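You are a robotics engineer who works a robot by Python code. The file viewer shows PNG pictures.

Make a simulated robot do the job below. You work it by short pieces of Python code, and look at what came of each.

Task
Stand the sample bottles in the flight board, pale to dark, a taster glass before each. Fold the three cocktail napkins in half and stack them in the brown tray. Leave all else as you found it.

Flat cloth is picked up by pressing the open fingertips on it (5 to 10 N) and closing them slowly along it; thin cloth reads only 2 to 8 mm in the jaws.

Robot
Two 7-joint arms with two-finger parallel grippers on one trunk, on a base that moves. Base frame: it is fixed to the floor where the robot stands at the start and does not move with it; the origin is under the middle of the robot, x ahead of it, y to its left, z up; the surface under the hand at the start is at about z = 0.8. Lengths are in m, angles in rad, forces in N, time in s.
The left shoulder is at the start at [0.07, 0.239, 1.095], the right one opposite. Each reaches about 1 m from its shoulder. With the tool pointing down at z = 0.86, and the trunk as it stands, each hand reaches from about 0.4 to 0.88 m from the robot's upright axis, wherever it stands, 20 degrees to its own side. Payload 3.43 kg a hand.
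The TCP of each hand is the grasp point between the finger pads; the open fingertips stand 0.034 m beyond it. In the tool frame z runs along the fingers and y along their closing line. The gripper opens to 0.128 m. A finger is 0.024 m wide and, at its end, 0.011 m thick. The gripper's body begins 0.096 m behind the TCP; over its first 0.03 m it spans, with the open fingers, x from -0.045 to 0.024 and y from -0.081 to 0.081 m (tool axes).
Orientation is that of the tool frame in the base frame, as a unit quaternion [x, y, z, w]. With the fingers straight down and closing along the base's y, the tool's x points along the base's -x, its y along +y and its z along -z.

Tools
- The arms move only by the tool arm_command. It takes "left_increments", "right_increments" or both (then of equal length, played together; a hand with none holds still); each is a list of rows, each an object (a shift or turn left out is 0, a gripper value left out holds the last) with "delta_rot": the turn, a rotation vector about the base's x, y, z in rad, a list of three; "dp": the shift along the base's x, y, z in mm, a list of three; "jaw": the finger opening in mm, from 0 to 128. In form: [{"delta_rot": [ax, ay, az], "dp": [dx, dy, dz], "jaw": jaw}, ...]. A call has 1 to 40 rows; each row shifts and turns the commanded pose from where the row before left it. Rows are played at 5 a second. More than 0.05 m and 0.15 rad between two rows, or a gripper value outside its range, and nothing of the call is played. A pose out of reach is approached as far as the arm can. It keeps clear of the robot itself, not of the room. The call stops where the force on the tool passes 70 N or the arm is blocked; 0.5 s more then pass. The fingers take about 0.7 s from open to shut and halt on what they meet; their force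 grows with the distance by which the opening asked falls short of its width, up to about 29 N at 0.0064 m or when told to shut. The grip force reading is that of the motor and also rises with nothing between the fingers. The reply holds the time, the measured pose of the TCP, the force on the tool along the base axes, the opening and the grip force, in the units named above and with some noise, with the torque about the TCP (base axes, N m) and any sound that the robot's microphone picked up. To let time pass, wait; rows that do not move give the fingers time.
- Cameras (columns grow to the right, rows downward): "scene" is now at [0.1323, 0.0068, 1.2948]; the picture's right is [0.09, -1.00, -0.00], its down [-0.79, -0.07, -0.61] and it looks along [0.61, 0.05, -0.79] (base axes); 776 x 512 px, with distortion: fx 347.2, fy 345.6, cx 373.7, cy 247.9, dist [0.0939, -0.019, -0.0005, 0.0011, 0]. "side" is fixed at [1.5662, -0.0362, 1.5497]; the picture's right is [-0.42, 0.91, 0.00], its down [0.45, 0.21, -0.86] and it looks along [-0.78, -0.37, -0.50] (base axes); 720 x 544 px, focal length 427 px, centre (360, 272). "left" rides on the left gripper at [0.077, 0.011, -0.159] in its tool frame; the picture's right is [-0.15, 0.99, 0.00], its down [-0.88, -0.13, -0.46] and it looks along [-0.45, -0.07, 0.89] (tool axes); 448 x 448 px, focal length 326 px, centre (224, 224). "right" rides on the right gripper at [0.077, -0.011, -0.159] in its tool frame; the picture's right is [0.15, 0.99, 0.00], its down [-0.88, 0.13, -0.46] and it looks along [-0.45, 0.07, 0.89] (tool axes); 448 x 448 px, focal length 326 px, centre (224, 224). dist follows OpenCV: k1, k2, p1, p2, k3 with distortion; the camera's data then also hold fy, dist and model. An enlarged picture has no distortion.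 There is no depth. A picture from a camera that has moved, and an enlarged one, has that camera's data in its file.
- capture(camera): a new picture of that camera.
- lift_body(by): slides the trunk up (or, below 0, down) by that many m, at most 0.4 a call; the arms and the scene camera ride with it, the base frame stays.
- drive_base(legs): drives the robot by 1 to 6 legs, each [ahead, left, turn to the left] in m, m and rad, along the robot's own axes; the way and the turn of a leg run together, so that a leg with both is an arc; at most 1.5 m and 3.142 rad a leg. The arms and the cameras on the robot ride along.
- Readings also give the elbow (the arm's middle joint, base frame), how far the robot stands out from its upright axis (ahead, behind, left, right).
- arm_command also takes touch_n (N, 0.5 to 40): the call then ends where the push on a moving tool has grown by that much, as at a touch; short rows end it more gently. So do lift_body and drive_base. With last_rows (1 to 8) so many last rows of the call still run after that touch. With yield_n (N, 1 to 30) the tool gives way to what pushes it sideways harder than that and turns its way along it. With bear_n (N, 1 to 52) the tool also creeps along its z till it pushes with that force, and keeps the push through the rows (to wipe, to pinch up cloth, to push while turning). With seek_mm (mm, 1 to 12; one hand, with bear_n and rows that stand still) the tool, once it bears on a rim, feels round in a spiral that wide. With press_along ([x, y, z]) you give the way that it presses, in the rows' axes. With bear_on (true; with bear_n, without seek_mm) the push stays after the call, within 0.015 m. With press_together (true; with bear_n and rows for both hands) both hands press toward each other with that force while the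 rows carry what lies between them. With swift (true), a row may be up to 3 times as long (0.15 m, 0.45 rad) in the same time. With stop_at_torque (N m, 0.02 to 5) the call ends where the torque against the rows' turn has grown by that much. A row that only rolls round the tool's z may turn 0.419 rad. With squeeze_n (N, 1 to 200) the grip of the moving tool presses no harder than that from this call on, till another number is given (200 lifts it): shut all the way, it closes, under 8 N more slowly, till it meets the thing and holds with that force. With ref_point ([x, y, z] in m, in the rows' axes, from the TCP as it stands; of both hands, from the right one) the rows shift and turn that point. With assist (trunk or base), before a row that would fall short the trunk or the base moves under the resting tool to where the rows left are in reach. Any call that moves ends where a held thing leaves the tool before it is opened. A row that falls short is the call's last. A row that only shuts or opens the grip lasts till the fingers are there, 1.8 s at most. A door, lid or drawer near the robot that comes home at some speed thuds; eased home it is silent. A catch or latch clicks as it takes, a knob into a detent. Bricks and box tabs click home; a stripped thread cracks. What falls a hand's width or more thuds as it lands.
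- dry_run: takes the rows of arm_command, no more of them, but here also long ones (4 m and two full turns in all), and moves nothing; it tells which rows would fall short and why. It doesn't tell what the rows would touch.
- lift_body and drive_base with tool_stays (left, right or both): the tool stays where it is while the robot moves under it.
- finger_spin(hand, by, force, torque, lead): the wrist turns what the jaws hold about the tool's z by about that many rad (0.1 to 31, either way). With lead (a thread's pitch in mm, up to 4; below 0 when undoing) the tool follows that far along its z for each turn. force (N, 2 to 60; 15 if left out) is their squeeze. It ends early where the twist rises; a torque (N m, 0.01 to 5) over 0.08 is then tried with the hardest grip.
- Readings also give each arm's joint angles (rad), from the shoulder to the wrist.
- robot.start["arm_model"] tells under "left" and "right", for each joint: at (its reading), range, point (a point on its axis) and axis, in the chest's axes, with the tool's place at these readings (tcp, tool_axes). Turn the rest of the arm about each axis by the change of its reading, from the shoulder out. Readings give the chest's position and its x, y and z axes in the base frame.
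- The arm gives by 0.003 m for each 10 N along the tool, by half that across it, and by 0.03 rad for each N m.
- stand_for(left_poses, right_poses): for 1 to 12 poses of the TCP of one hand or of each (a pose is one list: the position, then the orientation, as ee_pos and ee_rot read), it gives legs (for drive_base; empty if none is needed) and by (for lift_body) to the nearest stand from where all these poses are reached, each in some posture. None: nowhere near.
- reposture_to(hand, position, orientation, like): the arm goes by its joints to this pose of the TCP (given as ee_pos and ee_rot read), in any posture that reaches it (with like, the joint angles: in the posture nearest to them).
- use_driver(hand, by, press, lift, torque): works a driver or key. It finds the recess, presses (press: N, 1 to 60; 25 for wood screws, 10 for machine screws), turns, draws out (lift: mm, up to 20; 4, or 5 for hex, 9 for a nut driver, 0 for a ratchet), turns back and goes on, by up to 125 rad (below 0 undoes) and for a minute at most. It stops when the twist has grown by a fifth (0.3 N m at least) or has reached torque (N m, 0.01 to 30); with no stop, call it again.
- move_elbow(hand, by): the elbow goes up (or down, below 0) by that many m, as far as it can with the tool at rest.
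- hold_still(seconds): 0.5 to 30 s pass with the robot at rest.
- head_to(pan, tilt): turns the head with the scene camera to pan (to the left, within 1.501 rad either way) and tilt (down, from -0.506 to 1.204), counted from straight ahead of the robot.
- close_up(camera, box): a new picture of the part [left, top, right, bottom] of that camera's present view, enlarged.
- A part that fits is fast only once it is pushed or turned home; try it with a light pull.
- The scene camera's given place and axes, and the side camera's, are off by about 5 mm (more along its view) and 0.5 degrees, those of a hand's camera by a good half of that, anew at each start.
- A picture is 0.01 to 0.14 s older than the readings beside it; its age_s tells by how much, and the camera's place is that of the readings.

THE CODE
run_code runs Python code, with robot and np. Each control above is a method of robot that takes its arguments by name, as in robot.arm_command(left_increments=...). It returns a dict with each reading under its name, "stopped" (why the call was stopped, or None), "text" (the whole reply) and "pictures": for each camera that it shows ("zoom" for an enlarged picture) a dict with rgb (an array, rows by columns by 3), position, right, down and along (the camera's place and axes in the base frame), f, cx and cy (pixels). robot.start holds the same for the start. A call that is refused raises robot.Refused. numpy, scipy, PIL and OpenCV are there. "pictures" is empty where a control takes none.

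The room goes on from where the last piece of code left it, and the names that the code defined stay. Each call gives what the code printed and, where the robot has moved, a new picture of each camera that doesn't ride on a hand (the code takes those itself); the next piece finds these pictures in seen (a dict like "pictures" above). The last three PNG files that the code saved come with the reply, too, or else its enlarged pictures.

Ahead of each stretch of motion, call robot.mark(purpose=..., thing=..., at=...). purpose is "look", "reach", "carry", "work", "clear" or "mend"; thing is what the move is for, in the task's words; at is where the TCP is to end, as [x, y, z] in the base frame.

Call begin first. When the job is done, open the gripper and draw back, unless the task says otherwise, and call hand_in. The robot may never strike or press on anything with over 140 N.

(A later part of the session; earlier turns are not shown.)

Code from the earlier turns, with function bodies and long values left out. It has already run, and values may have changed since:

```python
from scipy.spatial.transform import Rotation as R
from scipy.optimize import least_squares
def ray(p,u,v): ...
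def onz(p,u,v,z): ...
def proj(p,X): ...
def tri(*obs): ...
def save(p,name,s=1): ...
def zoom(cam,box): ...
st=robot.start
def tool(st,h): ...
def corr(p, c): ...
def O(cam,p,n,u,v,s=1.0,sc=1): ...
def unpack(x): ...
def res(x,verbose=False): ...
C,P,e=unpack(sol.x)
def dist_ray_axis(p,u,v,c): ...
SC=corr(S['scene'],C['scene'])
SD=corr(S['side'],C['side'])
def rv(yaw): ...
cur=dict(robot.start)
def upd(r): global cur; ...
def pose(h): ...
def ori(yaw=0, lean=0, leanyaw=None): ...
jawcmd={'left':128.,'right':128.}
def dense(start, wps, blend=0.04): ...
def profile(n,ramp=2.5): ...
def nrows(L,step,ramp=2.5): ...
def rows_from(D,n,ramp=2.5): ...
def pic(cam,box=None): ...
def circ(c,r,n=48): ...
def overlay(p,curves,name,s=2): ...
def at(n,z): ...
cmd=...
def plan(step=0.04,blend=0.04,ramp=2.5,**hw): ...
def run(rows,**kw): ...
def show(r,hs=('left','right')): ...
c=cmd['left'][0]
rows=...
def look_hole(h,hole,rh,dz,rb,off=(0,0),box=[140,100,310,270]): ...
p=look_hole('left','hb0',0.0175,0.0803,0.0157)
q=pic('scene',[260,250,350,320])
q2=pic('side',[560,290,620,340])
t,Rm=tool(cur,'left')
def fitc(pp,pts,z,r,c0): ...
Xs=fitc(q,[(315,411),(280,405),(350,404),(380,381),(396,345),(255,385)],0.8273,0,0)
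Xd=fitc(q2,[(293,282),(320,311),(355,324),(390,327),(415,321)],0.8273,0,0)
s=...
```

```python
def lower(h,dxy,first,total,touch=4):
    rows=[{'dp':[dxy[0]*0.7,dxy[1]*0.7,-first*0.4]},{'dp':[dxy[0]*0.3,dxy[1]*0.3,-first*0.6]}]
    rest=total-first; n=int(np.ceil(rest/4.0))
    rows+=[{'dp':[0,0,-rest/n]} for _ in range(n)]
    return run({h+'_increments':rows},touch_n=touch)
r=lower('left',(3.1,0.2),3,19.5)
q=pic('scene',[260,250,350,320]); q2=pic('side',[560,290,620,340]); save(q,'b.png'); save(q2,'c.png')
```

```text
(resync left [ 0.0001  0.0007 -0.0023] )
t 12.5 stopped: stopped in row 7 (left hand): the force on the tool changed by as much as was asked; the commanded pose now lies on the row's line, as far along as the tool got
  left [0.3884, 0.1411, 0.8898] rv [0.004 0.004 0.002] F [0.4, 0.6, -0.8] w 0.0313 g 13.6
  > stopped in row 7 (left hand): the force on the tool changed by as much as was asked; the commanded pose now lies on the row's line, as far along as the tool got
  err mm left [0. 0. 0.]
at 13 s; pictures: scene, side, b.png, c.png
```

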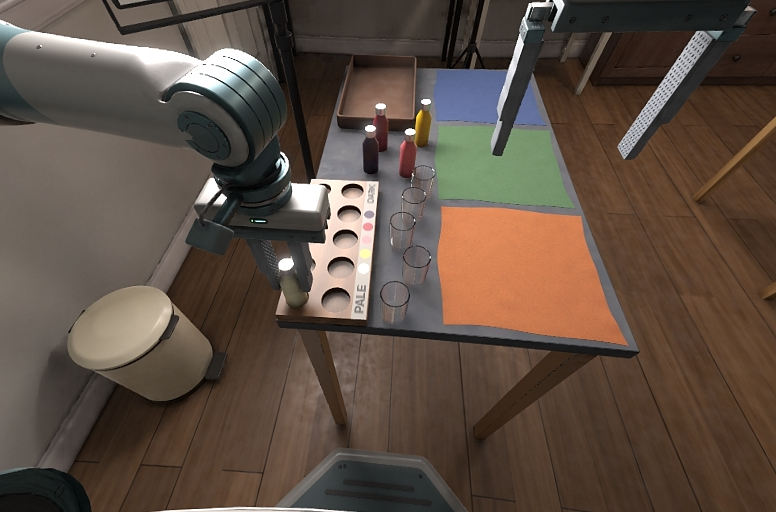

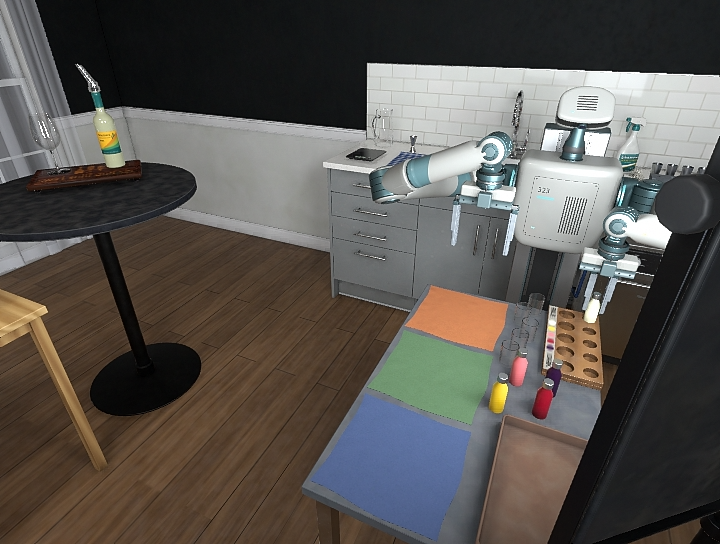

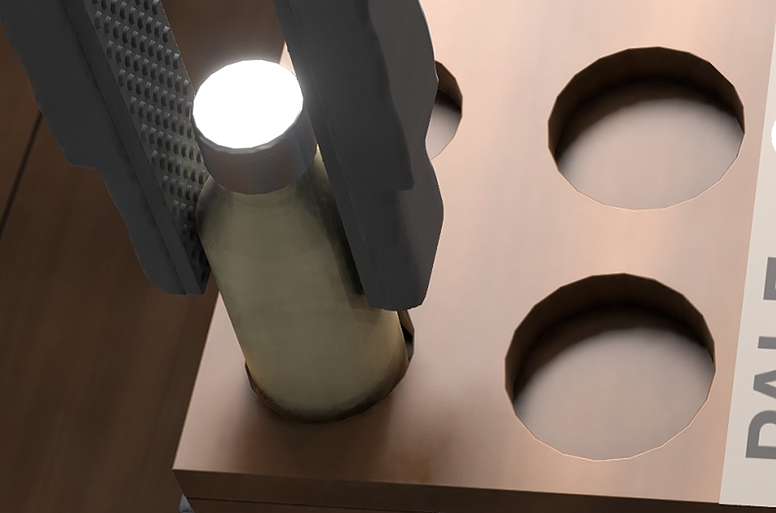

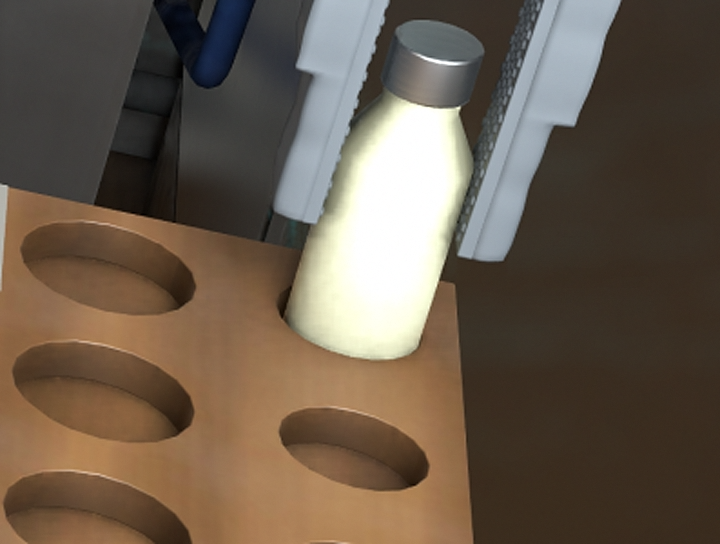

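```python
def dry(h,wps):
    rows=[];pp,rr=cmd[h]
    for w in wps:
        x=np.array(w[0],float); o=w[1] if len(w)>1 and w[1] is not None else rr
        rows.append({'dp':list((x-pp)*1000),'delta_rot':list((o*rr.inv()).as_rotvec())}); pp,rr=x,o
    return robot.dry_run(**{h+'_increments':rows})['text']
c=cmd['left'][0].copy()
LEAN=0.3; oy=ori(0,LEAN); offy=np.array([-0.022*np.tan(LEAN),0,0]); bias=np.array([0.002,0,0])
w=[([c[0],c[1],0.975],),(at('yellow',0.975)+offy+bias+[-0.02,0,0],oy),(at('yellow',0.88)+offy+bias,),(at('yellow',1.0)+offy+bias,),([0.66,0.06,1.0],),(at('hb1',0.955)+offy+bias,),(at('hb1',0.888)+offy+bias,)]
print(dry('left',w))
```

```text
every row is in reach
at 13 s; pictures: scene, side
```

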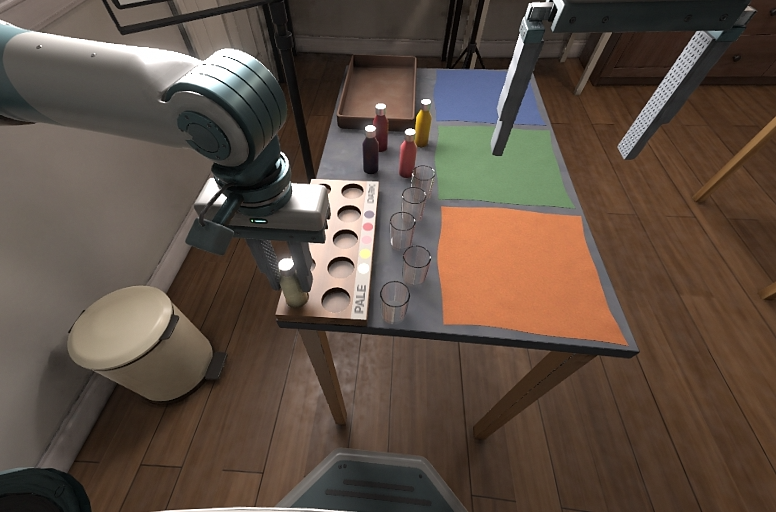

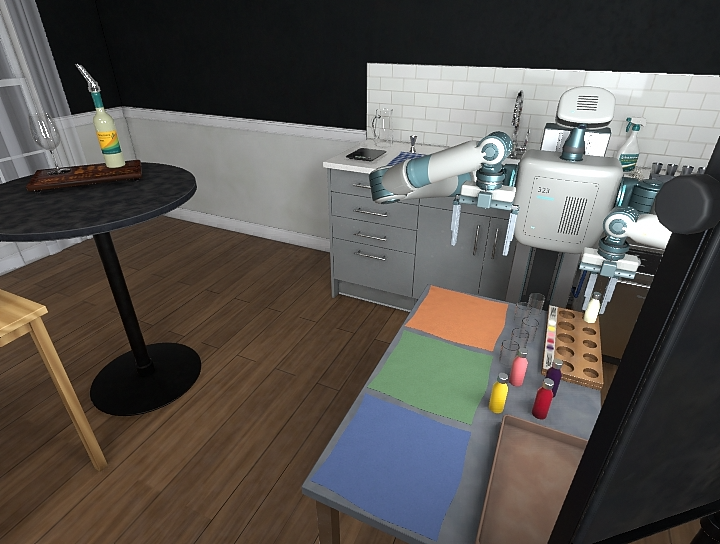

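```python
def release(h,thing,jaw):
    robot.mark(purpose='clear',thing=thing,at=list(cmd[h][0]+[0,0,0.085]))
    return run({h+'_increments':[{'jaw':jaw}]})
release('left','white sample bottle',48)
c=cmd['left'][0].copy()
g=at('yellow',0.88)+offy+[0.001,0,0]
robot.mark(purpose='reach',thing='yellow sample bottle',at=list(g))
r=run(plan(left=[([c[0],c[1],0.98],),([g[0]-0.008,g[1],0.98],oy),(g,)],step=0.045,blend=[0.035,0.035],ramp=3.5))
p=pic('left',[120,100,330,310]); t,Rm=tool(cur,'left')
overlay(p,[circ(at('yellow',0.8994),0.010),circ(at('yellow',0.80),0.0157),circ([t[0]-offy[0],t[1],0.8994],0.010,12)],'a.png')
```

```text
t 13.1 stopped: None
  left [0.3883, 0.1413, 0.8901] rv [-0.004  0.004  0.   ] F [-0.4, -0.8, -0.4] w 0.0486 g 0.1
  err mm left [-0.1  0.2  0.3]
t 17.8 stopped: None
  left [0.8109, -0.0466, 0.882] rv [-0.004 -0.301  0.   ] F [0.7, 0.4, 0.2] w 0.0486 g 0.0
  err mm left [-1.4  0.3  2. ]
at 18 s; pictures: scene, side, a.png
```

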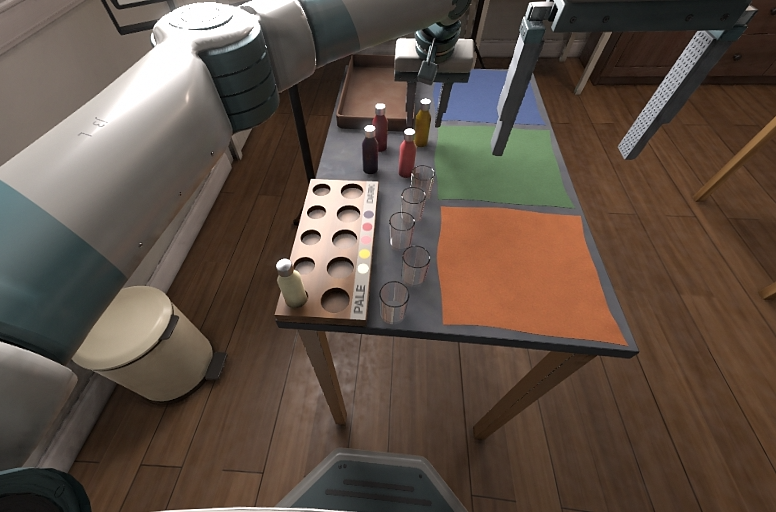

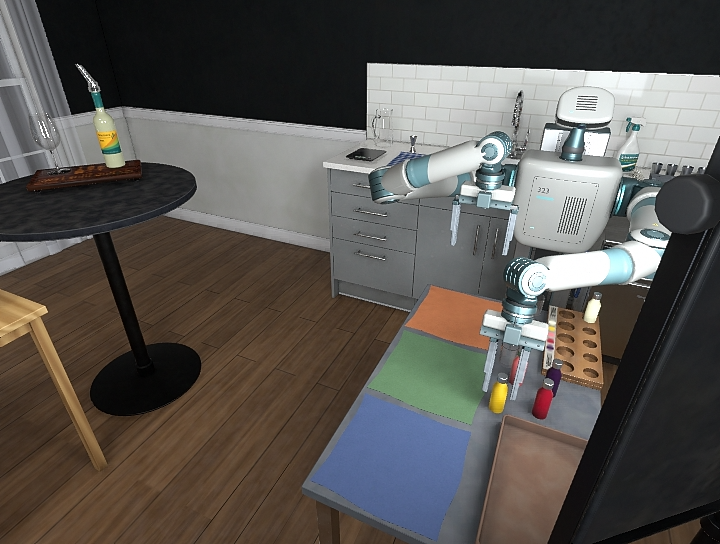

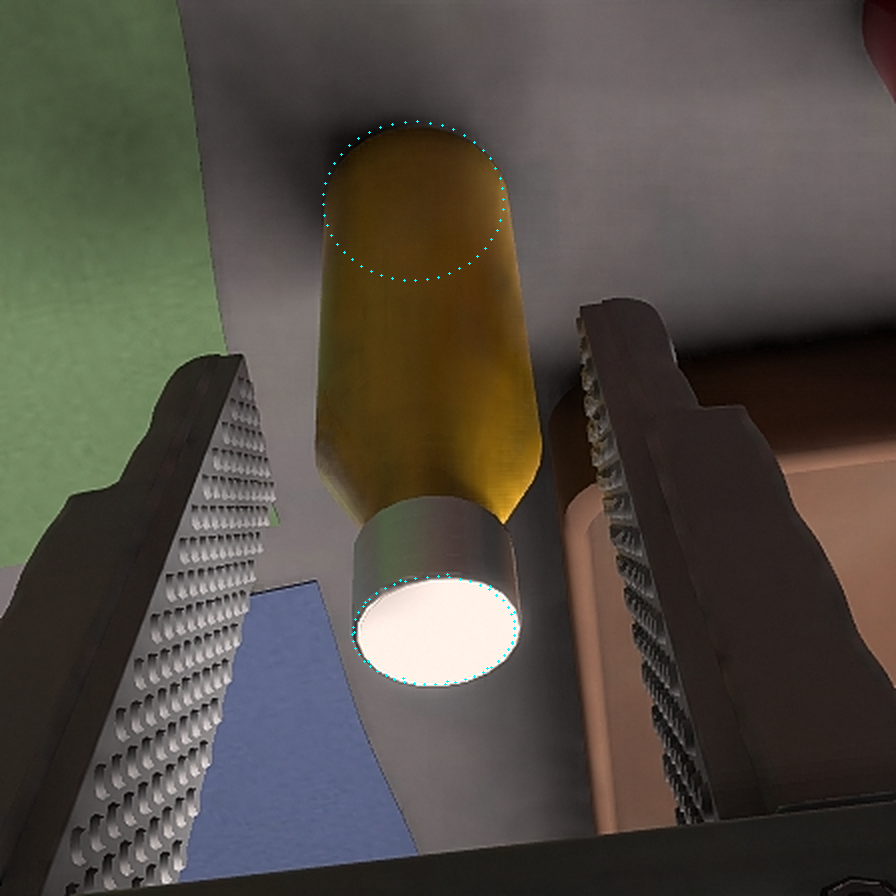

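```python
def grip(h,sq,wmin,wmax):
    r=run({h+'_increments':[{'jaw':0}]},squeeze_n=sq)
    assert wmin<r[h+'_gripper_width']<wmax, 'unexpected width'
    return r
def check_hole(h,hole,rh,rb,zb,guess,hbox=[130,80,320,270]):
    global p,q,q2
    p=pic(h,hbox); overlay(p,[circ(P[hole],rh)],'a.png')
    u,v=proj(SC,P[hole])[0]; q=pic('scene',[int(u-40),int(v-32),int(u+40),int(v+22)])
    u,v=proj(SD,P[hole])[0]; q2=pic('side',[int(u-30),int(v-28),int(u+30),int(v+18)])
    for pp,nm in((q,'b.png'),(q2,'c.png')): overlay(pp,[circ(P[hole],rh),circ([guess[0],guess[1],zb],rb,24)],nm,1)
grip('left',15,0.029,0.034)
zg=pose('left')[0][2]; og=at('yellow',0)[:2]-pose('left')[0][:2]; print(zg,og)
c=cmd['left'][0].copy()
tg=at('hb1',zg+0.0206+0.006)-[og[0],og[1],0]+[0.002,-0.0005,0]
robot.mark(purpose='carry',thing='yellow sample bottle',at=list(tg-[0,0,0.018]))
r=run(plan(left=[([c[0],c[1],1.0],),([0.68,0.05,1.0],),([tg[0]+0.003,tg[1],0.96],),(tg,)],step=0.045,blend=[0.035,0.05,0.03],ramp=4))
zb=pose('left')[0][2]-(zg-0.8); print(zb)
check_hole('left','hb1',0.0175,0.0157,zb,P['hb1'])
```

```text
t 19.2 stopped: None
  left [0.8112, -0.0464, 0.8818] rv [-0.006 -0.299  0.   ] F [-0.8, 0.6, 0.4] w 0.031 g 14.7
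  err mm left [-1.1  0.5  1.8]
0.8818 [ 0.007  -0.0005]
t 23.5 stopped: None
  left [0.4401, 0.1439, 0.9082] rv [-0.006 -0.299  0.   ] F [0.5, -0.5, -1.9] w 0.031 g 14.2
  err mm left [-0.3  1.4 -0.2]
0.8264
at 23 s; pictures: scene, side, a.png, b.png, c.png
```

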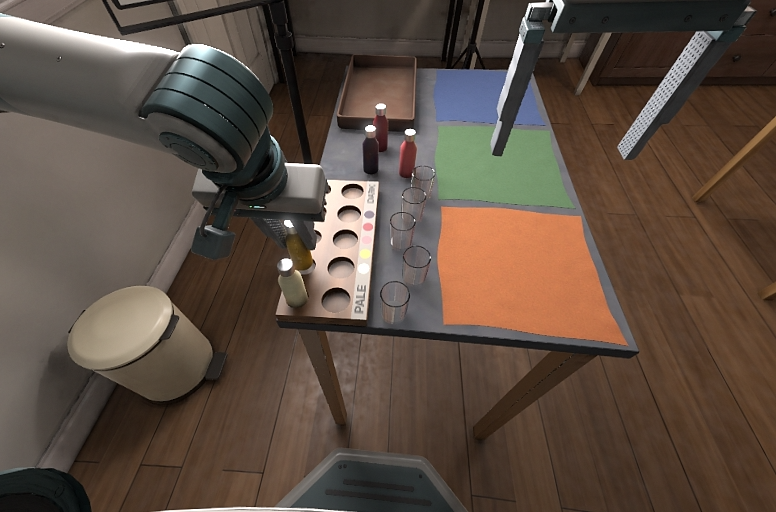

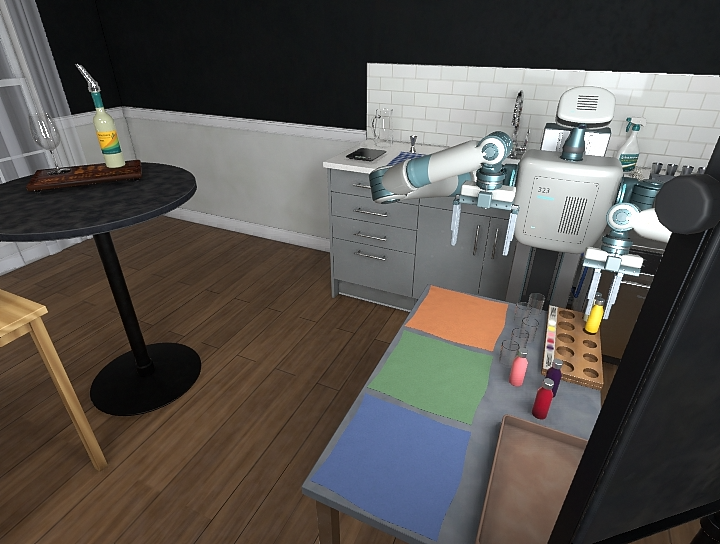

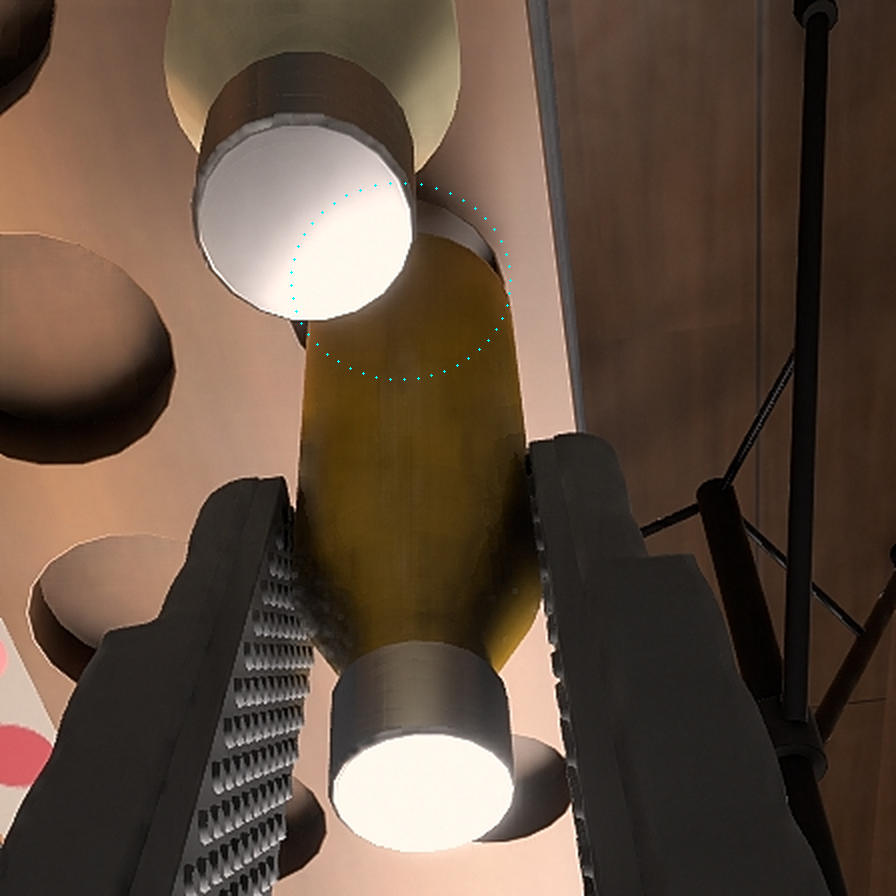

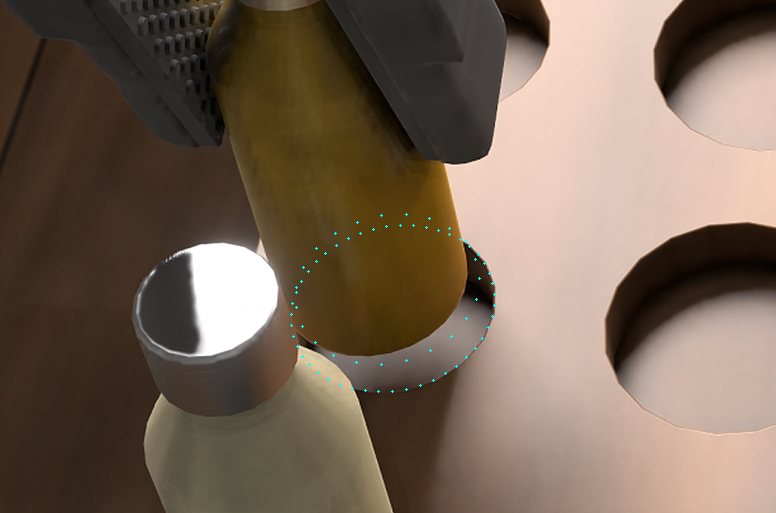

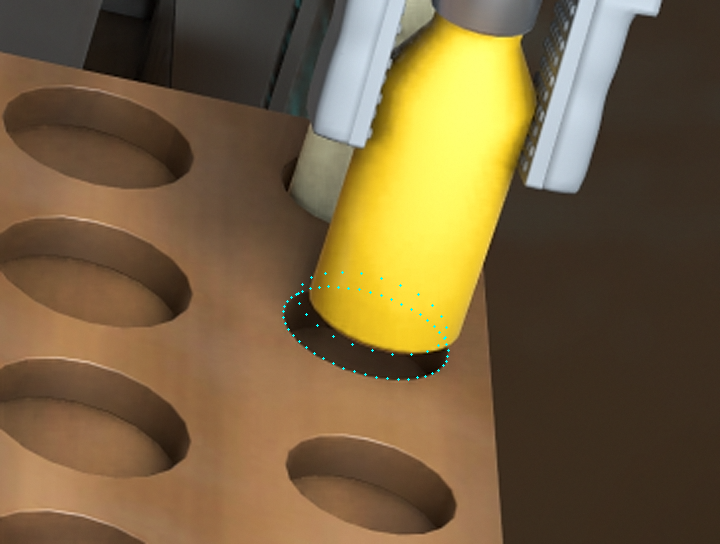

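```python
def fit_base(views,r,z0,c0,zs=0.002):
    def f(x):
        out=[]
        for pp,pts in views:
            for u,v in pts: out.append((np.linalg.norm(onz(pp,u,v,x[2])[:2]-x[:2])-r)/0.0003)
        out.append((x[2]-z0)/zs); return out
    s=least_squares(f,[c0[0],c0[1],z0],x_scale=0.001); print('base',s.x,'res',s.fun.round(1)); return s.x
b=fit_base([(q,[(315,344),(365,356),(410,347),(445,323),(467,280)]),(q2,[(310,298),(328,326),(365,346),(410,353),(445,347)])],0.0157,zb,P['hb1'])
d=(P['hb1']-b)[:2]*1000; print(d)
assert np.abs(d).max()<5
r=lower('left',d,2.5,(b[2]-0.8086)*1000+2)
check_hole('left','hb1',0.0175,0.0157,0.8206,P['hb1'])
```

```text
base [0.4459 0.1444 0.8275] res [ 0.2 -0.2  0.1 -0.1 -0.1 -1.4  0.5  1.2 -1.3 -0.5  0.5]
[-0.6103 -1.9308]
  (resync left [ 0.0007  0.0001 -0.0041] )
t 25.6 stopped: stopped in row 7 (left hand): the force on the tool changed by as much as was asked; the commanded pose now lies on the row's line, as far along as the tool got
  left [0.4391, 0.1404, 0.8916] rv [-0.004 -0.301  0.   ] F [-0.5, 1.0, -1.0] w 0.031 g 13.9
  > stopped in row 7 (left hand): the force on the tool changed by as much as was asked; the commanded pose now lies on the row's line, as far along as the tool got
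  err mm left [0. 0. 0.]
at 26 s; pictures: scene, side, a.png, b.png, c.png
```

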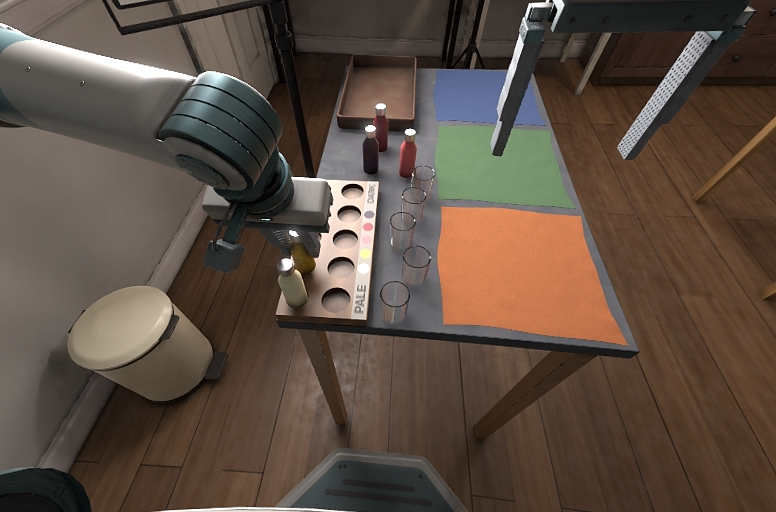

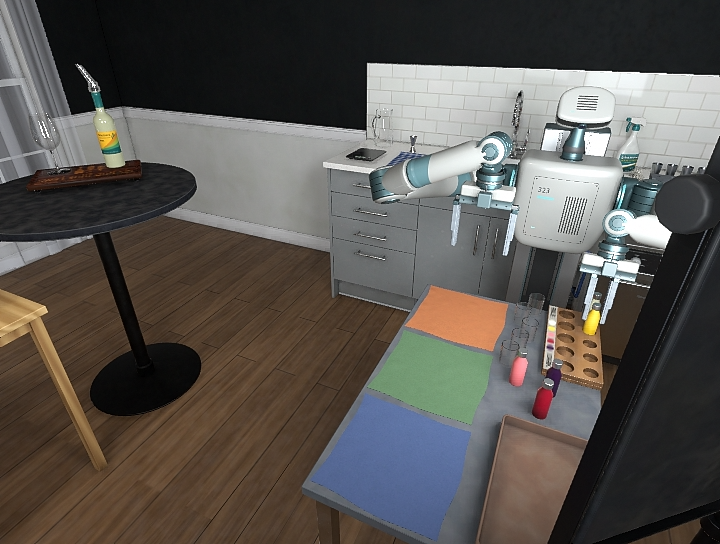

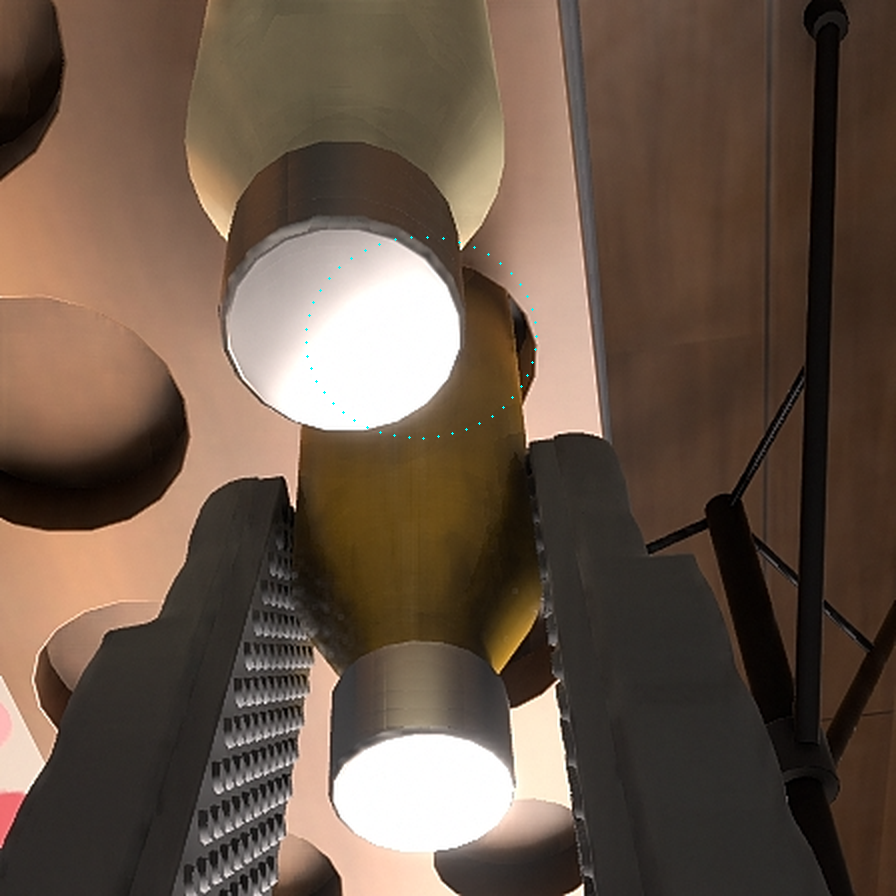

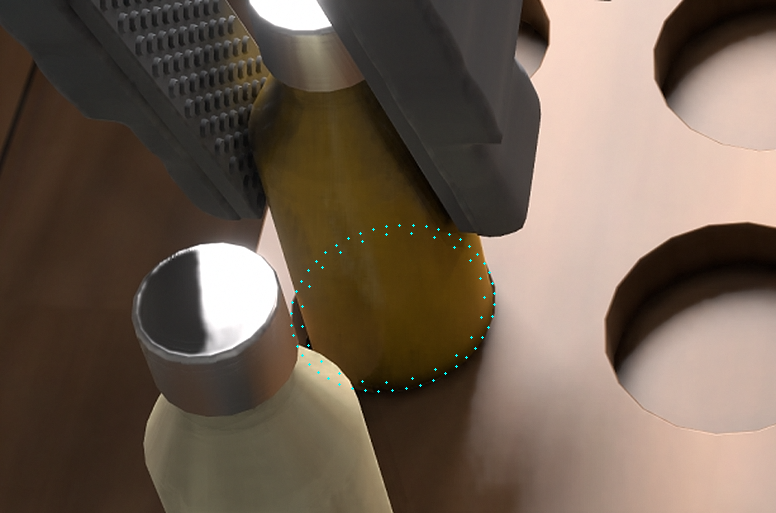

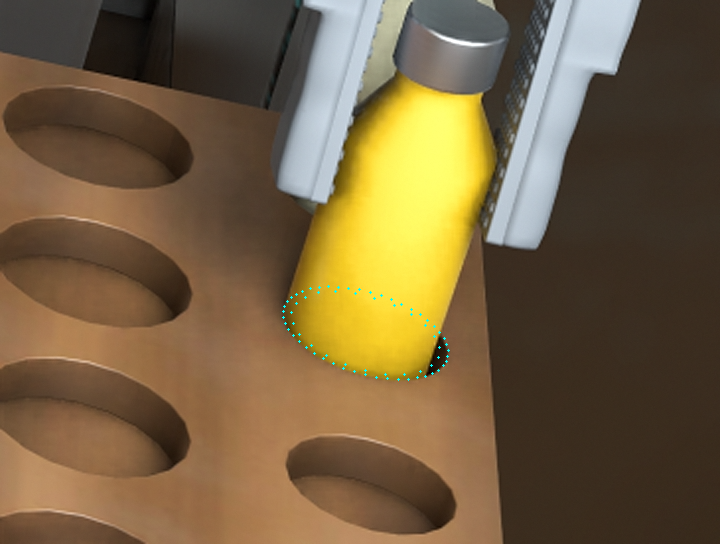

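```python
def fetch_bottle(prev,n,k,via):
    release('left',prev+' sample bottle',48)
    c=cmd['left'][0].copy()
    g=at(n,0.88)+[0.002,0,0]
    robot.mark(purpose='reach',thing=n+' sample bottle',at=list(g))
    r=run(plan(left=[([c[0],c[1],0.98],),([g[0]-0.003,g[1],0.98],ori()),(g,)],step=0.045,blend=[0.035,0.035],ramp=4))
    assert not r['stopped']
    pp=pic('left',[120,100,330,310]); t,Rm=tool(cur,'left')
    overlay(pp,[circ(at(n,0.8994),0.010),circ(at(n,0.80),0.0157)],'g.png')
    assert np.abs(t-g).max()<0.0045
    grip('left',15,0.029,0.034)
    zg=pose('left')[0][2]; og=at(n,0)[:2]-pose('left')[0][:2]+[0.001,0]; og[1]=0; print(zg,og)
    c=cmd['left'][0].copy()
    tg=at(f'hb{k}',zg+0.0206+0.006)-[og[0],og[1],0]+[0.002,0,0]
    robot.mark(purpose='carry',thing=n+' sample bottle',at=list(tg-[0,0,0.018]))
    r=run(plan(left=via(c,tg)+[(tg,)],step=0.042,blend=0.035,ramp=4))
    zb=pose('left')[0][2]-(zg-0.8); print(zb)
    check_hole('left',f'hb{k}',0.0175,0.0157,zb,P[f'hb{k}'])
    return zb
# pink: bottom must clear purple (75 mm to its left) and the last glass (top 0.857)
zb=fetch_bottle('yellow','pink',2,lambda c,tg:[([c[0],c[1],0.975],),([0.64,0.035,0.975],),([tg[0]+0.003,tg[1],0.96],)])
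```

```text
t 26.2 stopped: None
  left [0.439, 0.1402, 0.8918] rv [-0.004 -0.301  0.   ] F [0.9, -0.2, -0.4] w 0.0484 g 0.0
  err mm left [-0.1 -0.2  0.2]
t 30.0 stopped: None
  left [0.7138, -0.0189, 0.8796] rv [-0.002 -0.002  0.002] F [0.9, 0.5, -1.0] w 0.0484 g 0.1
  err mm left [-0.8 -2.  -0.4]
t 31.3 stopped: None
  left [0.7135, -0.0184, 0.8797] rv [0.004 0.002 0.002] F [0.9, 0.3, -0.1] w 0.0314 g 14.4
  err mm left [-1.1 -1.5 -0.3]
0.8797 [0.0001 0.    ]
t 35.0 stopped: None
  left [0.5037, 0.1422, 0.9081] rv [ 0.    -0.004  0.002] F [0.4, -0.7, -1.3] w 0.0314 g 14.4
  err mm left [-3.6 -1.1  1.8]
0.8284
at 35 s; pictures: scene, side, a.png, b.png, c.png
```

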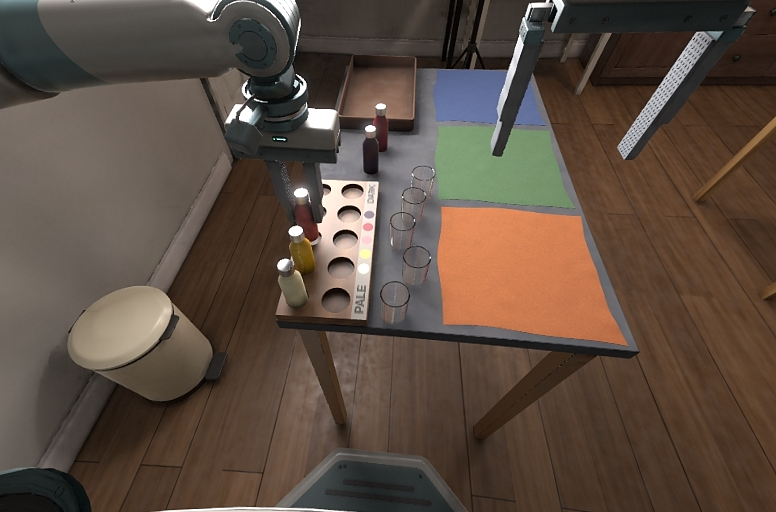

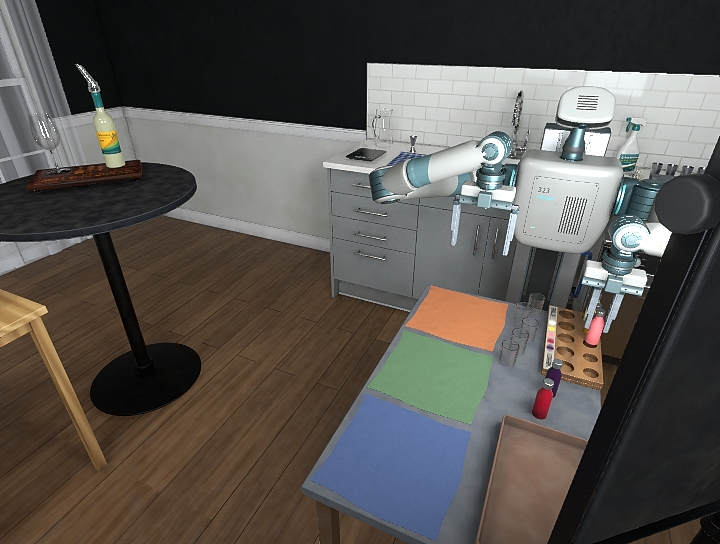

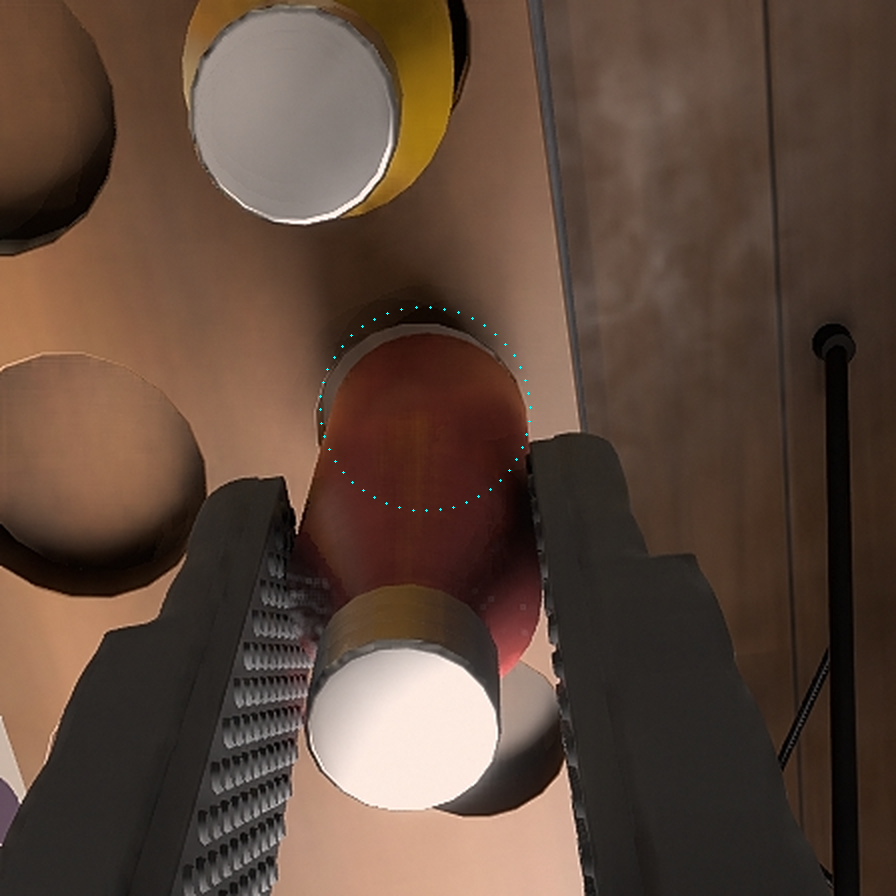

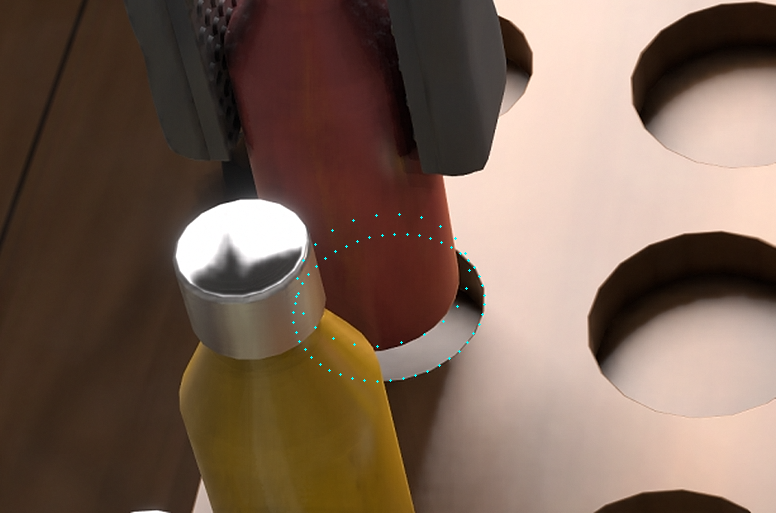

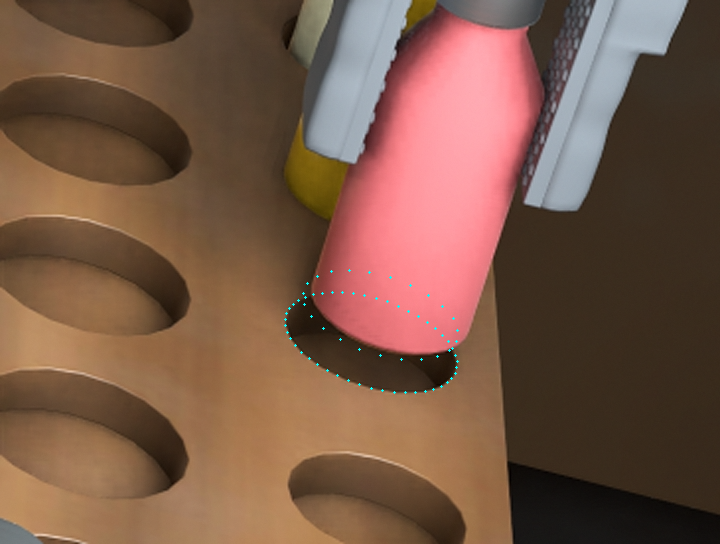

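```python
def seat(h,hole,b,touch=4,k=0.75):
    err=(pose(h)[0]-cmd[h][0])*1000
    d=(P[hole]-b)[:2]*1000+k*err[:2]; print('d',d)
    assert np.abs(d).max()<6
    return lower(h,d,2.5,(b[2]-0.8086)*1000-err[2]+2,touch)
b=fit_base([(q,[(378,350),(410,342),(440,322),(459,282)]),(q2,[(311,291),(330,322),(370,345),(415,355),(452,350)])],0.0157,zb,P['hb2'])
r=seat('left','hb2',b)
check_hole('left','hb2',0.0175,0.0157,0.8206,P['hb2'])
```

```text
base [0.5036 0.1449 0.8288] res [-0.7  0.4  0.9  0.5 -0.1 -0.6 -0.2  0.1  0.8  0.2]
d [-0.8724 -2.3977]
  (resync left [ 0.0014  0.0002 -0.0132] )
t 36.6 stopped: stopped in row 6 (left hand): the force on the tool changed by as much as was asked; the commanded pose now lies on the row's line, as far along as the tool got
  left [0.5051, 0.1407, 0.8991] rv [ 0.    -0.006  0.002] F [1.2, 0.0, -1.5] w 0.0313 g 13.6
  > stopped in row 6 (left hand): the force on the tool changed by as much as was asked; the commanded pose now lies on the row's line, as far along as the tool got
  err mm left [0. 0. 0.]
at 37 s; pictures: scene, side, a.png, b.png, c.png
```

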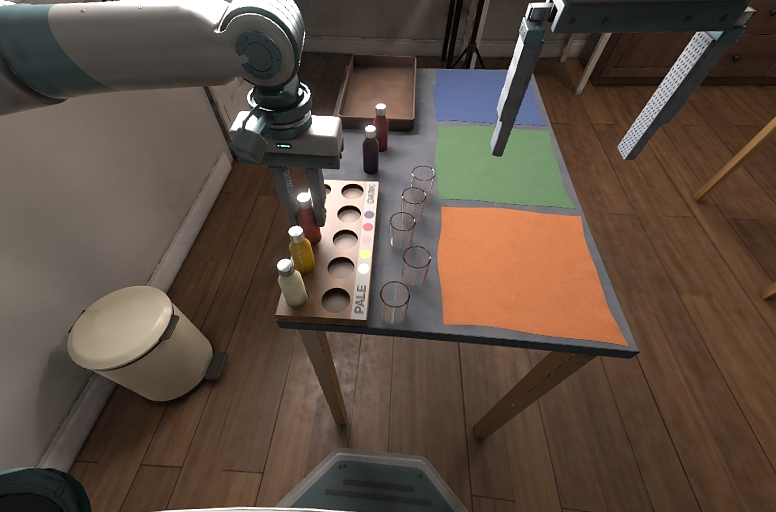

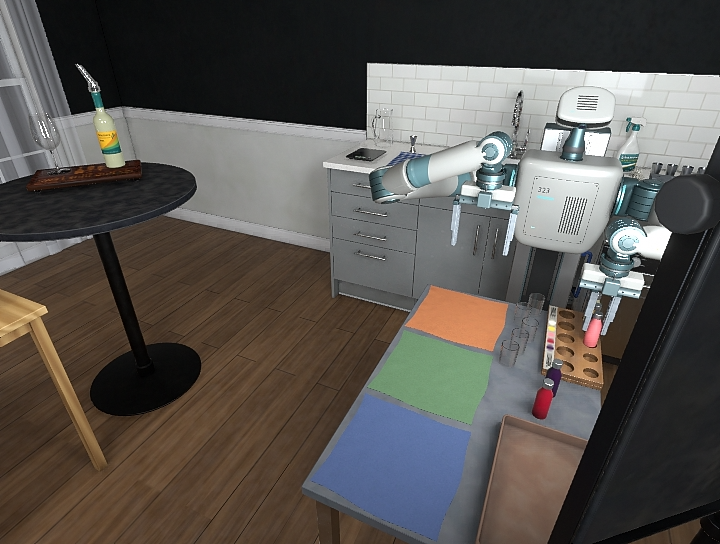

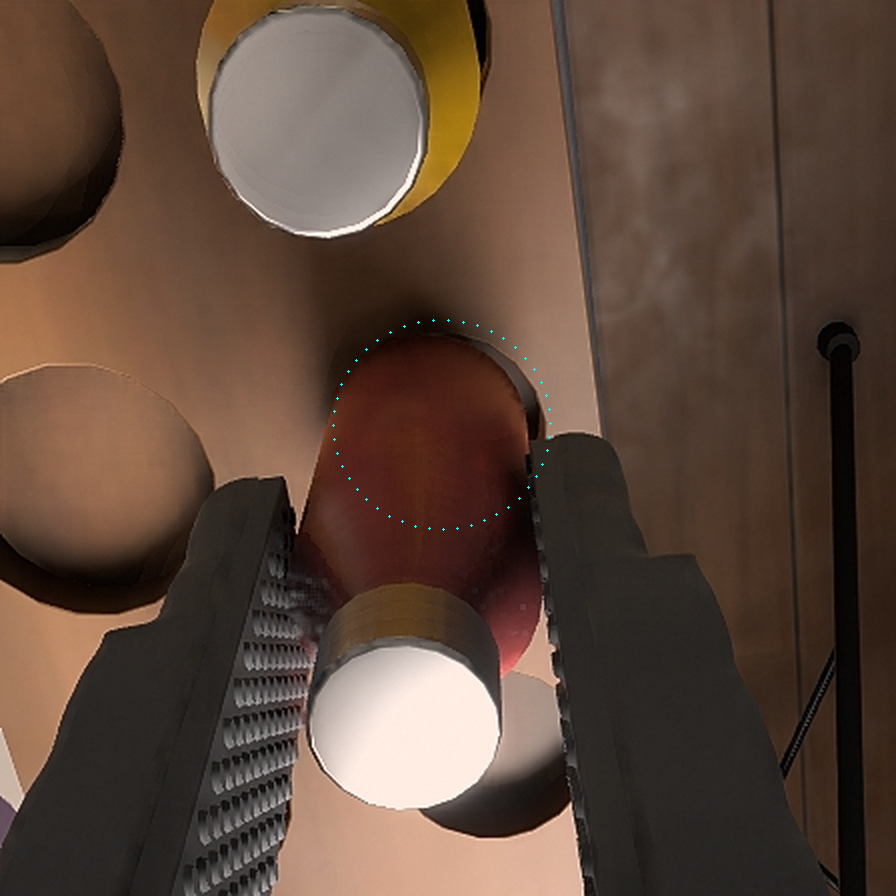

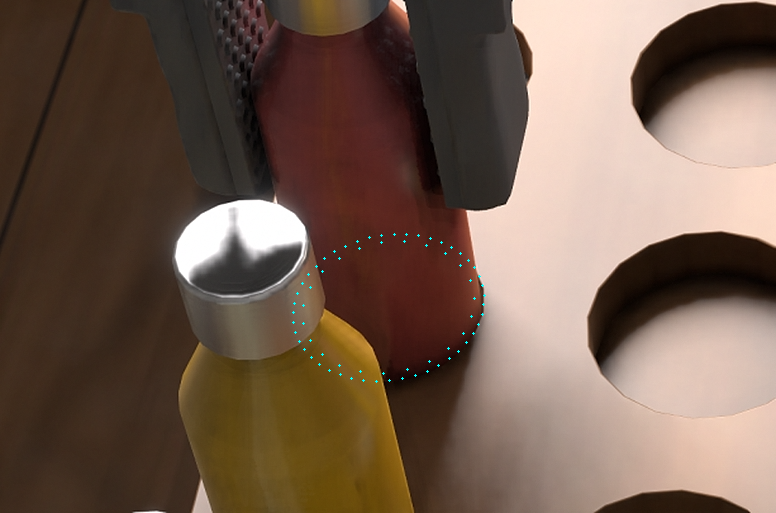

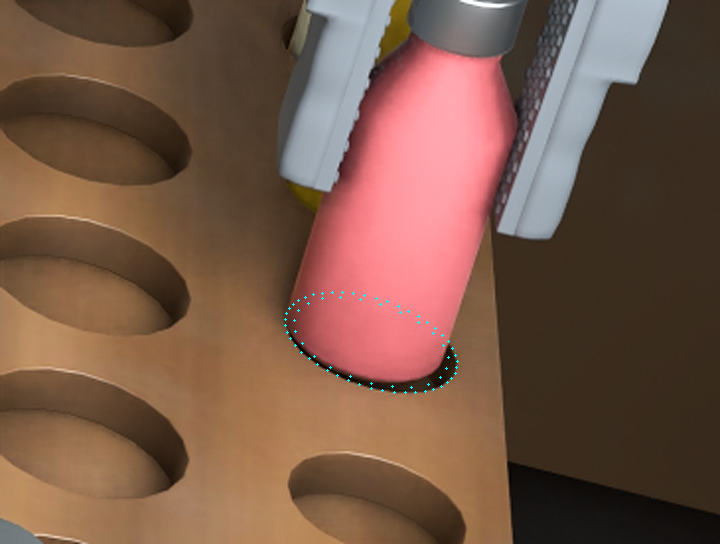

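```python
b=fit_base([(q,[(392,383),(430,374),(462,351),(482,315)]),(q2,[(290,318),(310,349),(350,372),(395,382),(432,375)])],0.0157,0.8208,P['hb2'],0.0005)
d=(P['hb2']-b)[:2]*1000; print(d); d=np.clip(d,-2,2)
robot.mark(purpose='mend',thing='pink sample bottle',at=list(at('hb2',0.889)))
r=run({'left_increments':[{'dp':[d[0]*0.7,d[1]*0.7,0.5]},{'dp':[d[0]*0.3,d[1]*0.3,0]}]+[{'dp':[0,0,-3.4]}]*4},touch_n=4)
check_hole('left','hb2',0.0175,0.0157,0.8206,P['hb2'])
```

```text
base [0.5032 0.1423 0.8203] res [-0.3  0.6  0.8  2.9 -1.1 -1.6 -0.4  1.1  1.4 -1.1]
[2.1695 1.0202]
  (resync left [-0.001  -0.0001 -0.0042] )
t 38.6 stopped: stopped in row 6 (left hand): the force on the tool changed by as much as was asked; the commanded pose now lies on the row's line, as far along as the tool got
  left [0.5081, 0.1418, 0.8902] rv [ 0.002 -0.004  0.002] F [0.2, 0.2, 1.5] w 0.0313 g 13.2
  > stopped in row 6 (left hand): the force on the tool changed by as much as was asked; the commanded pose now lies on the row's line, as far along as the tool got
  err mm left [0. 0. 0.]
at 39 s; pictures: scene, side, a.png, b.png, c.png
```

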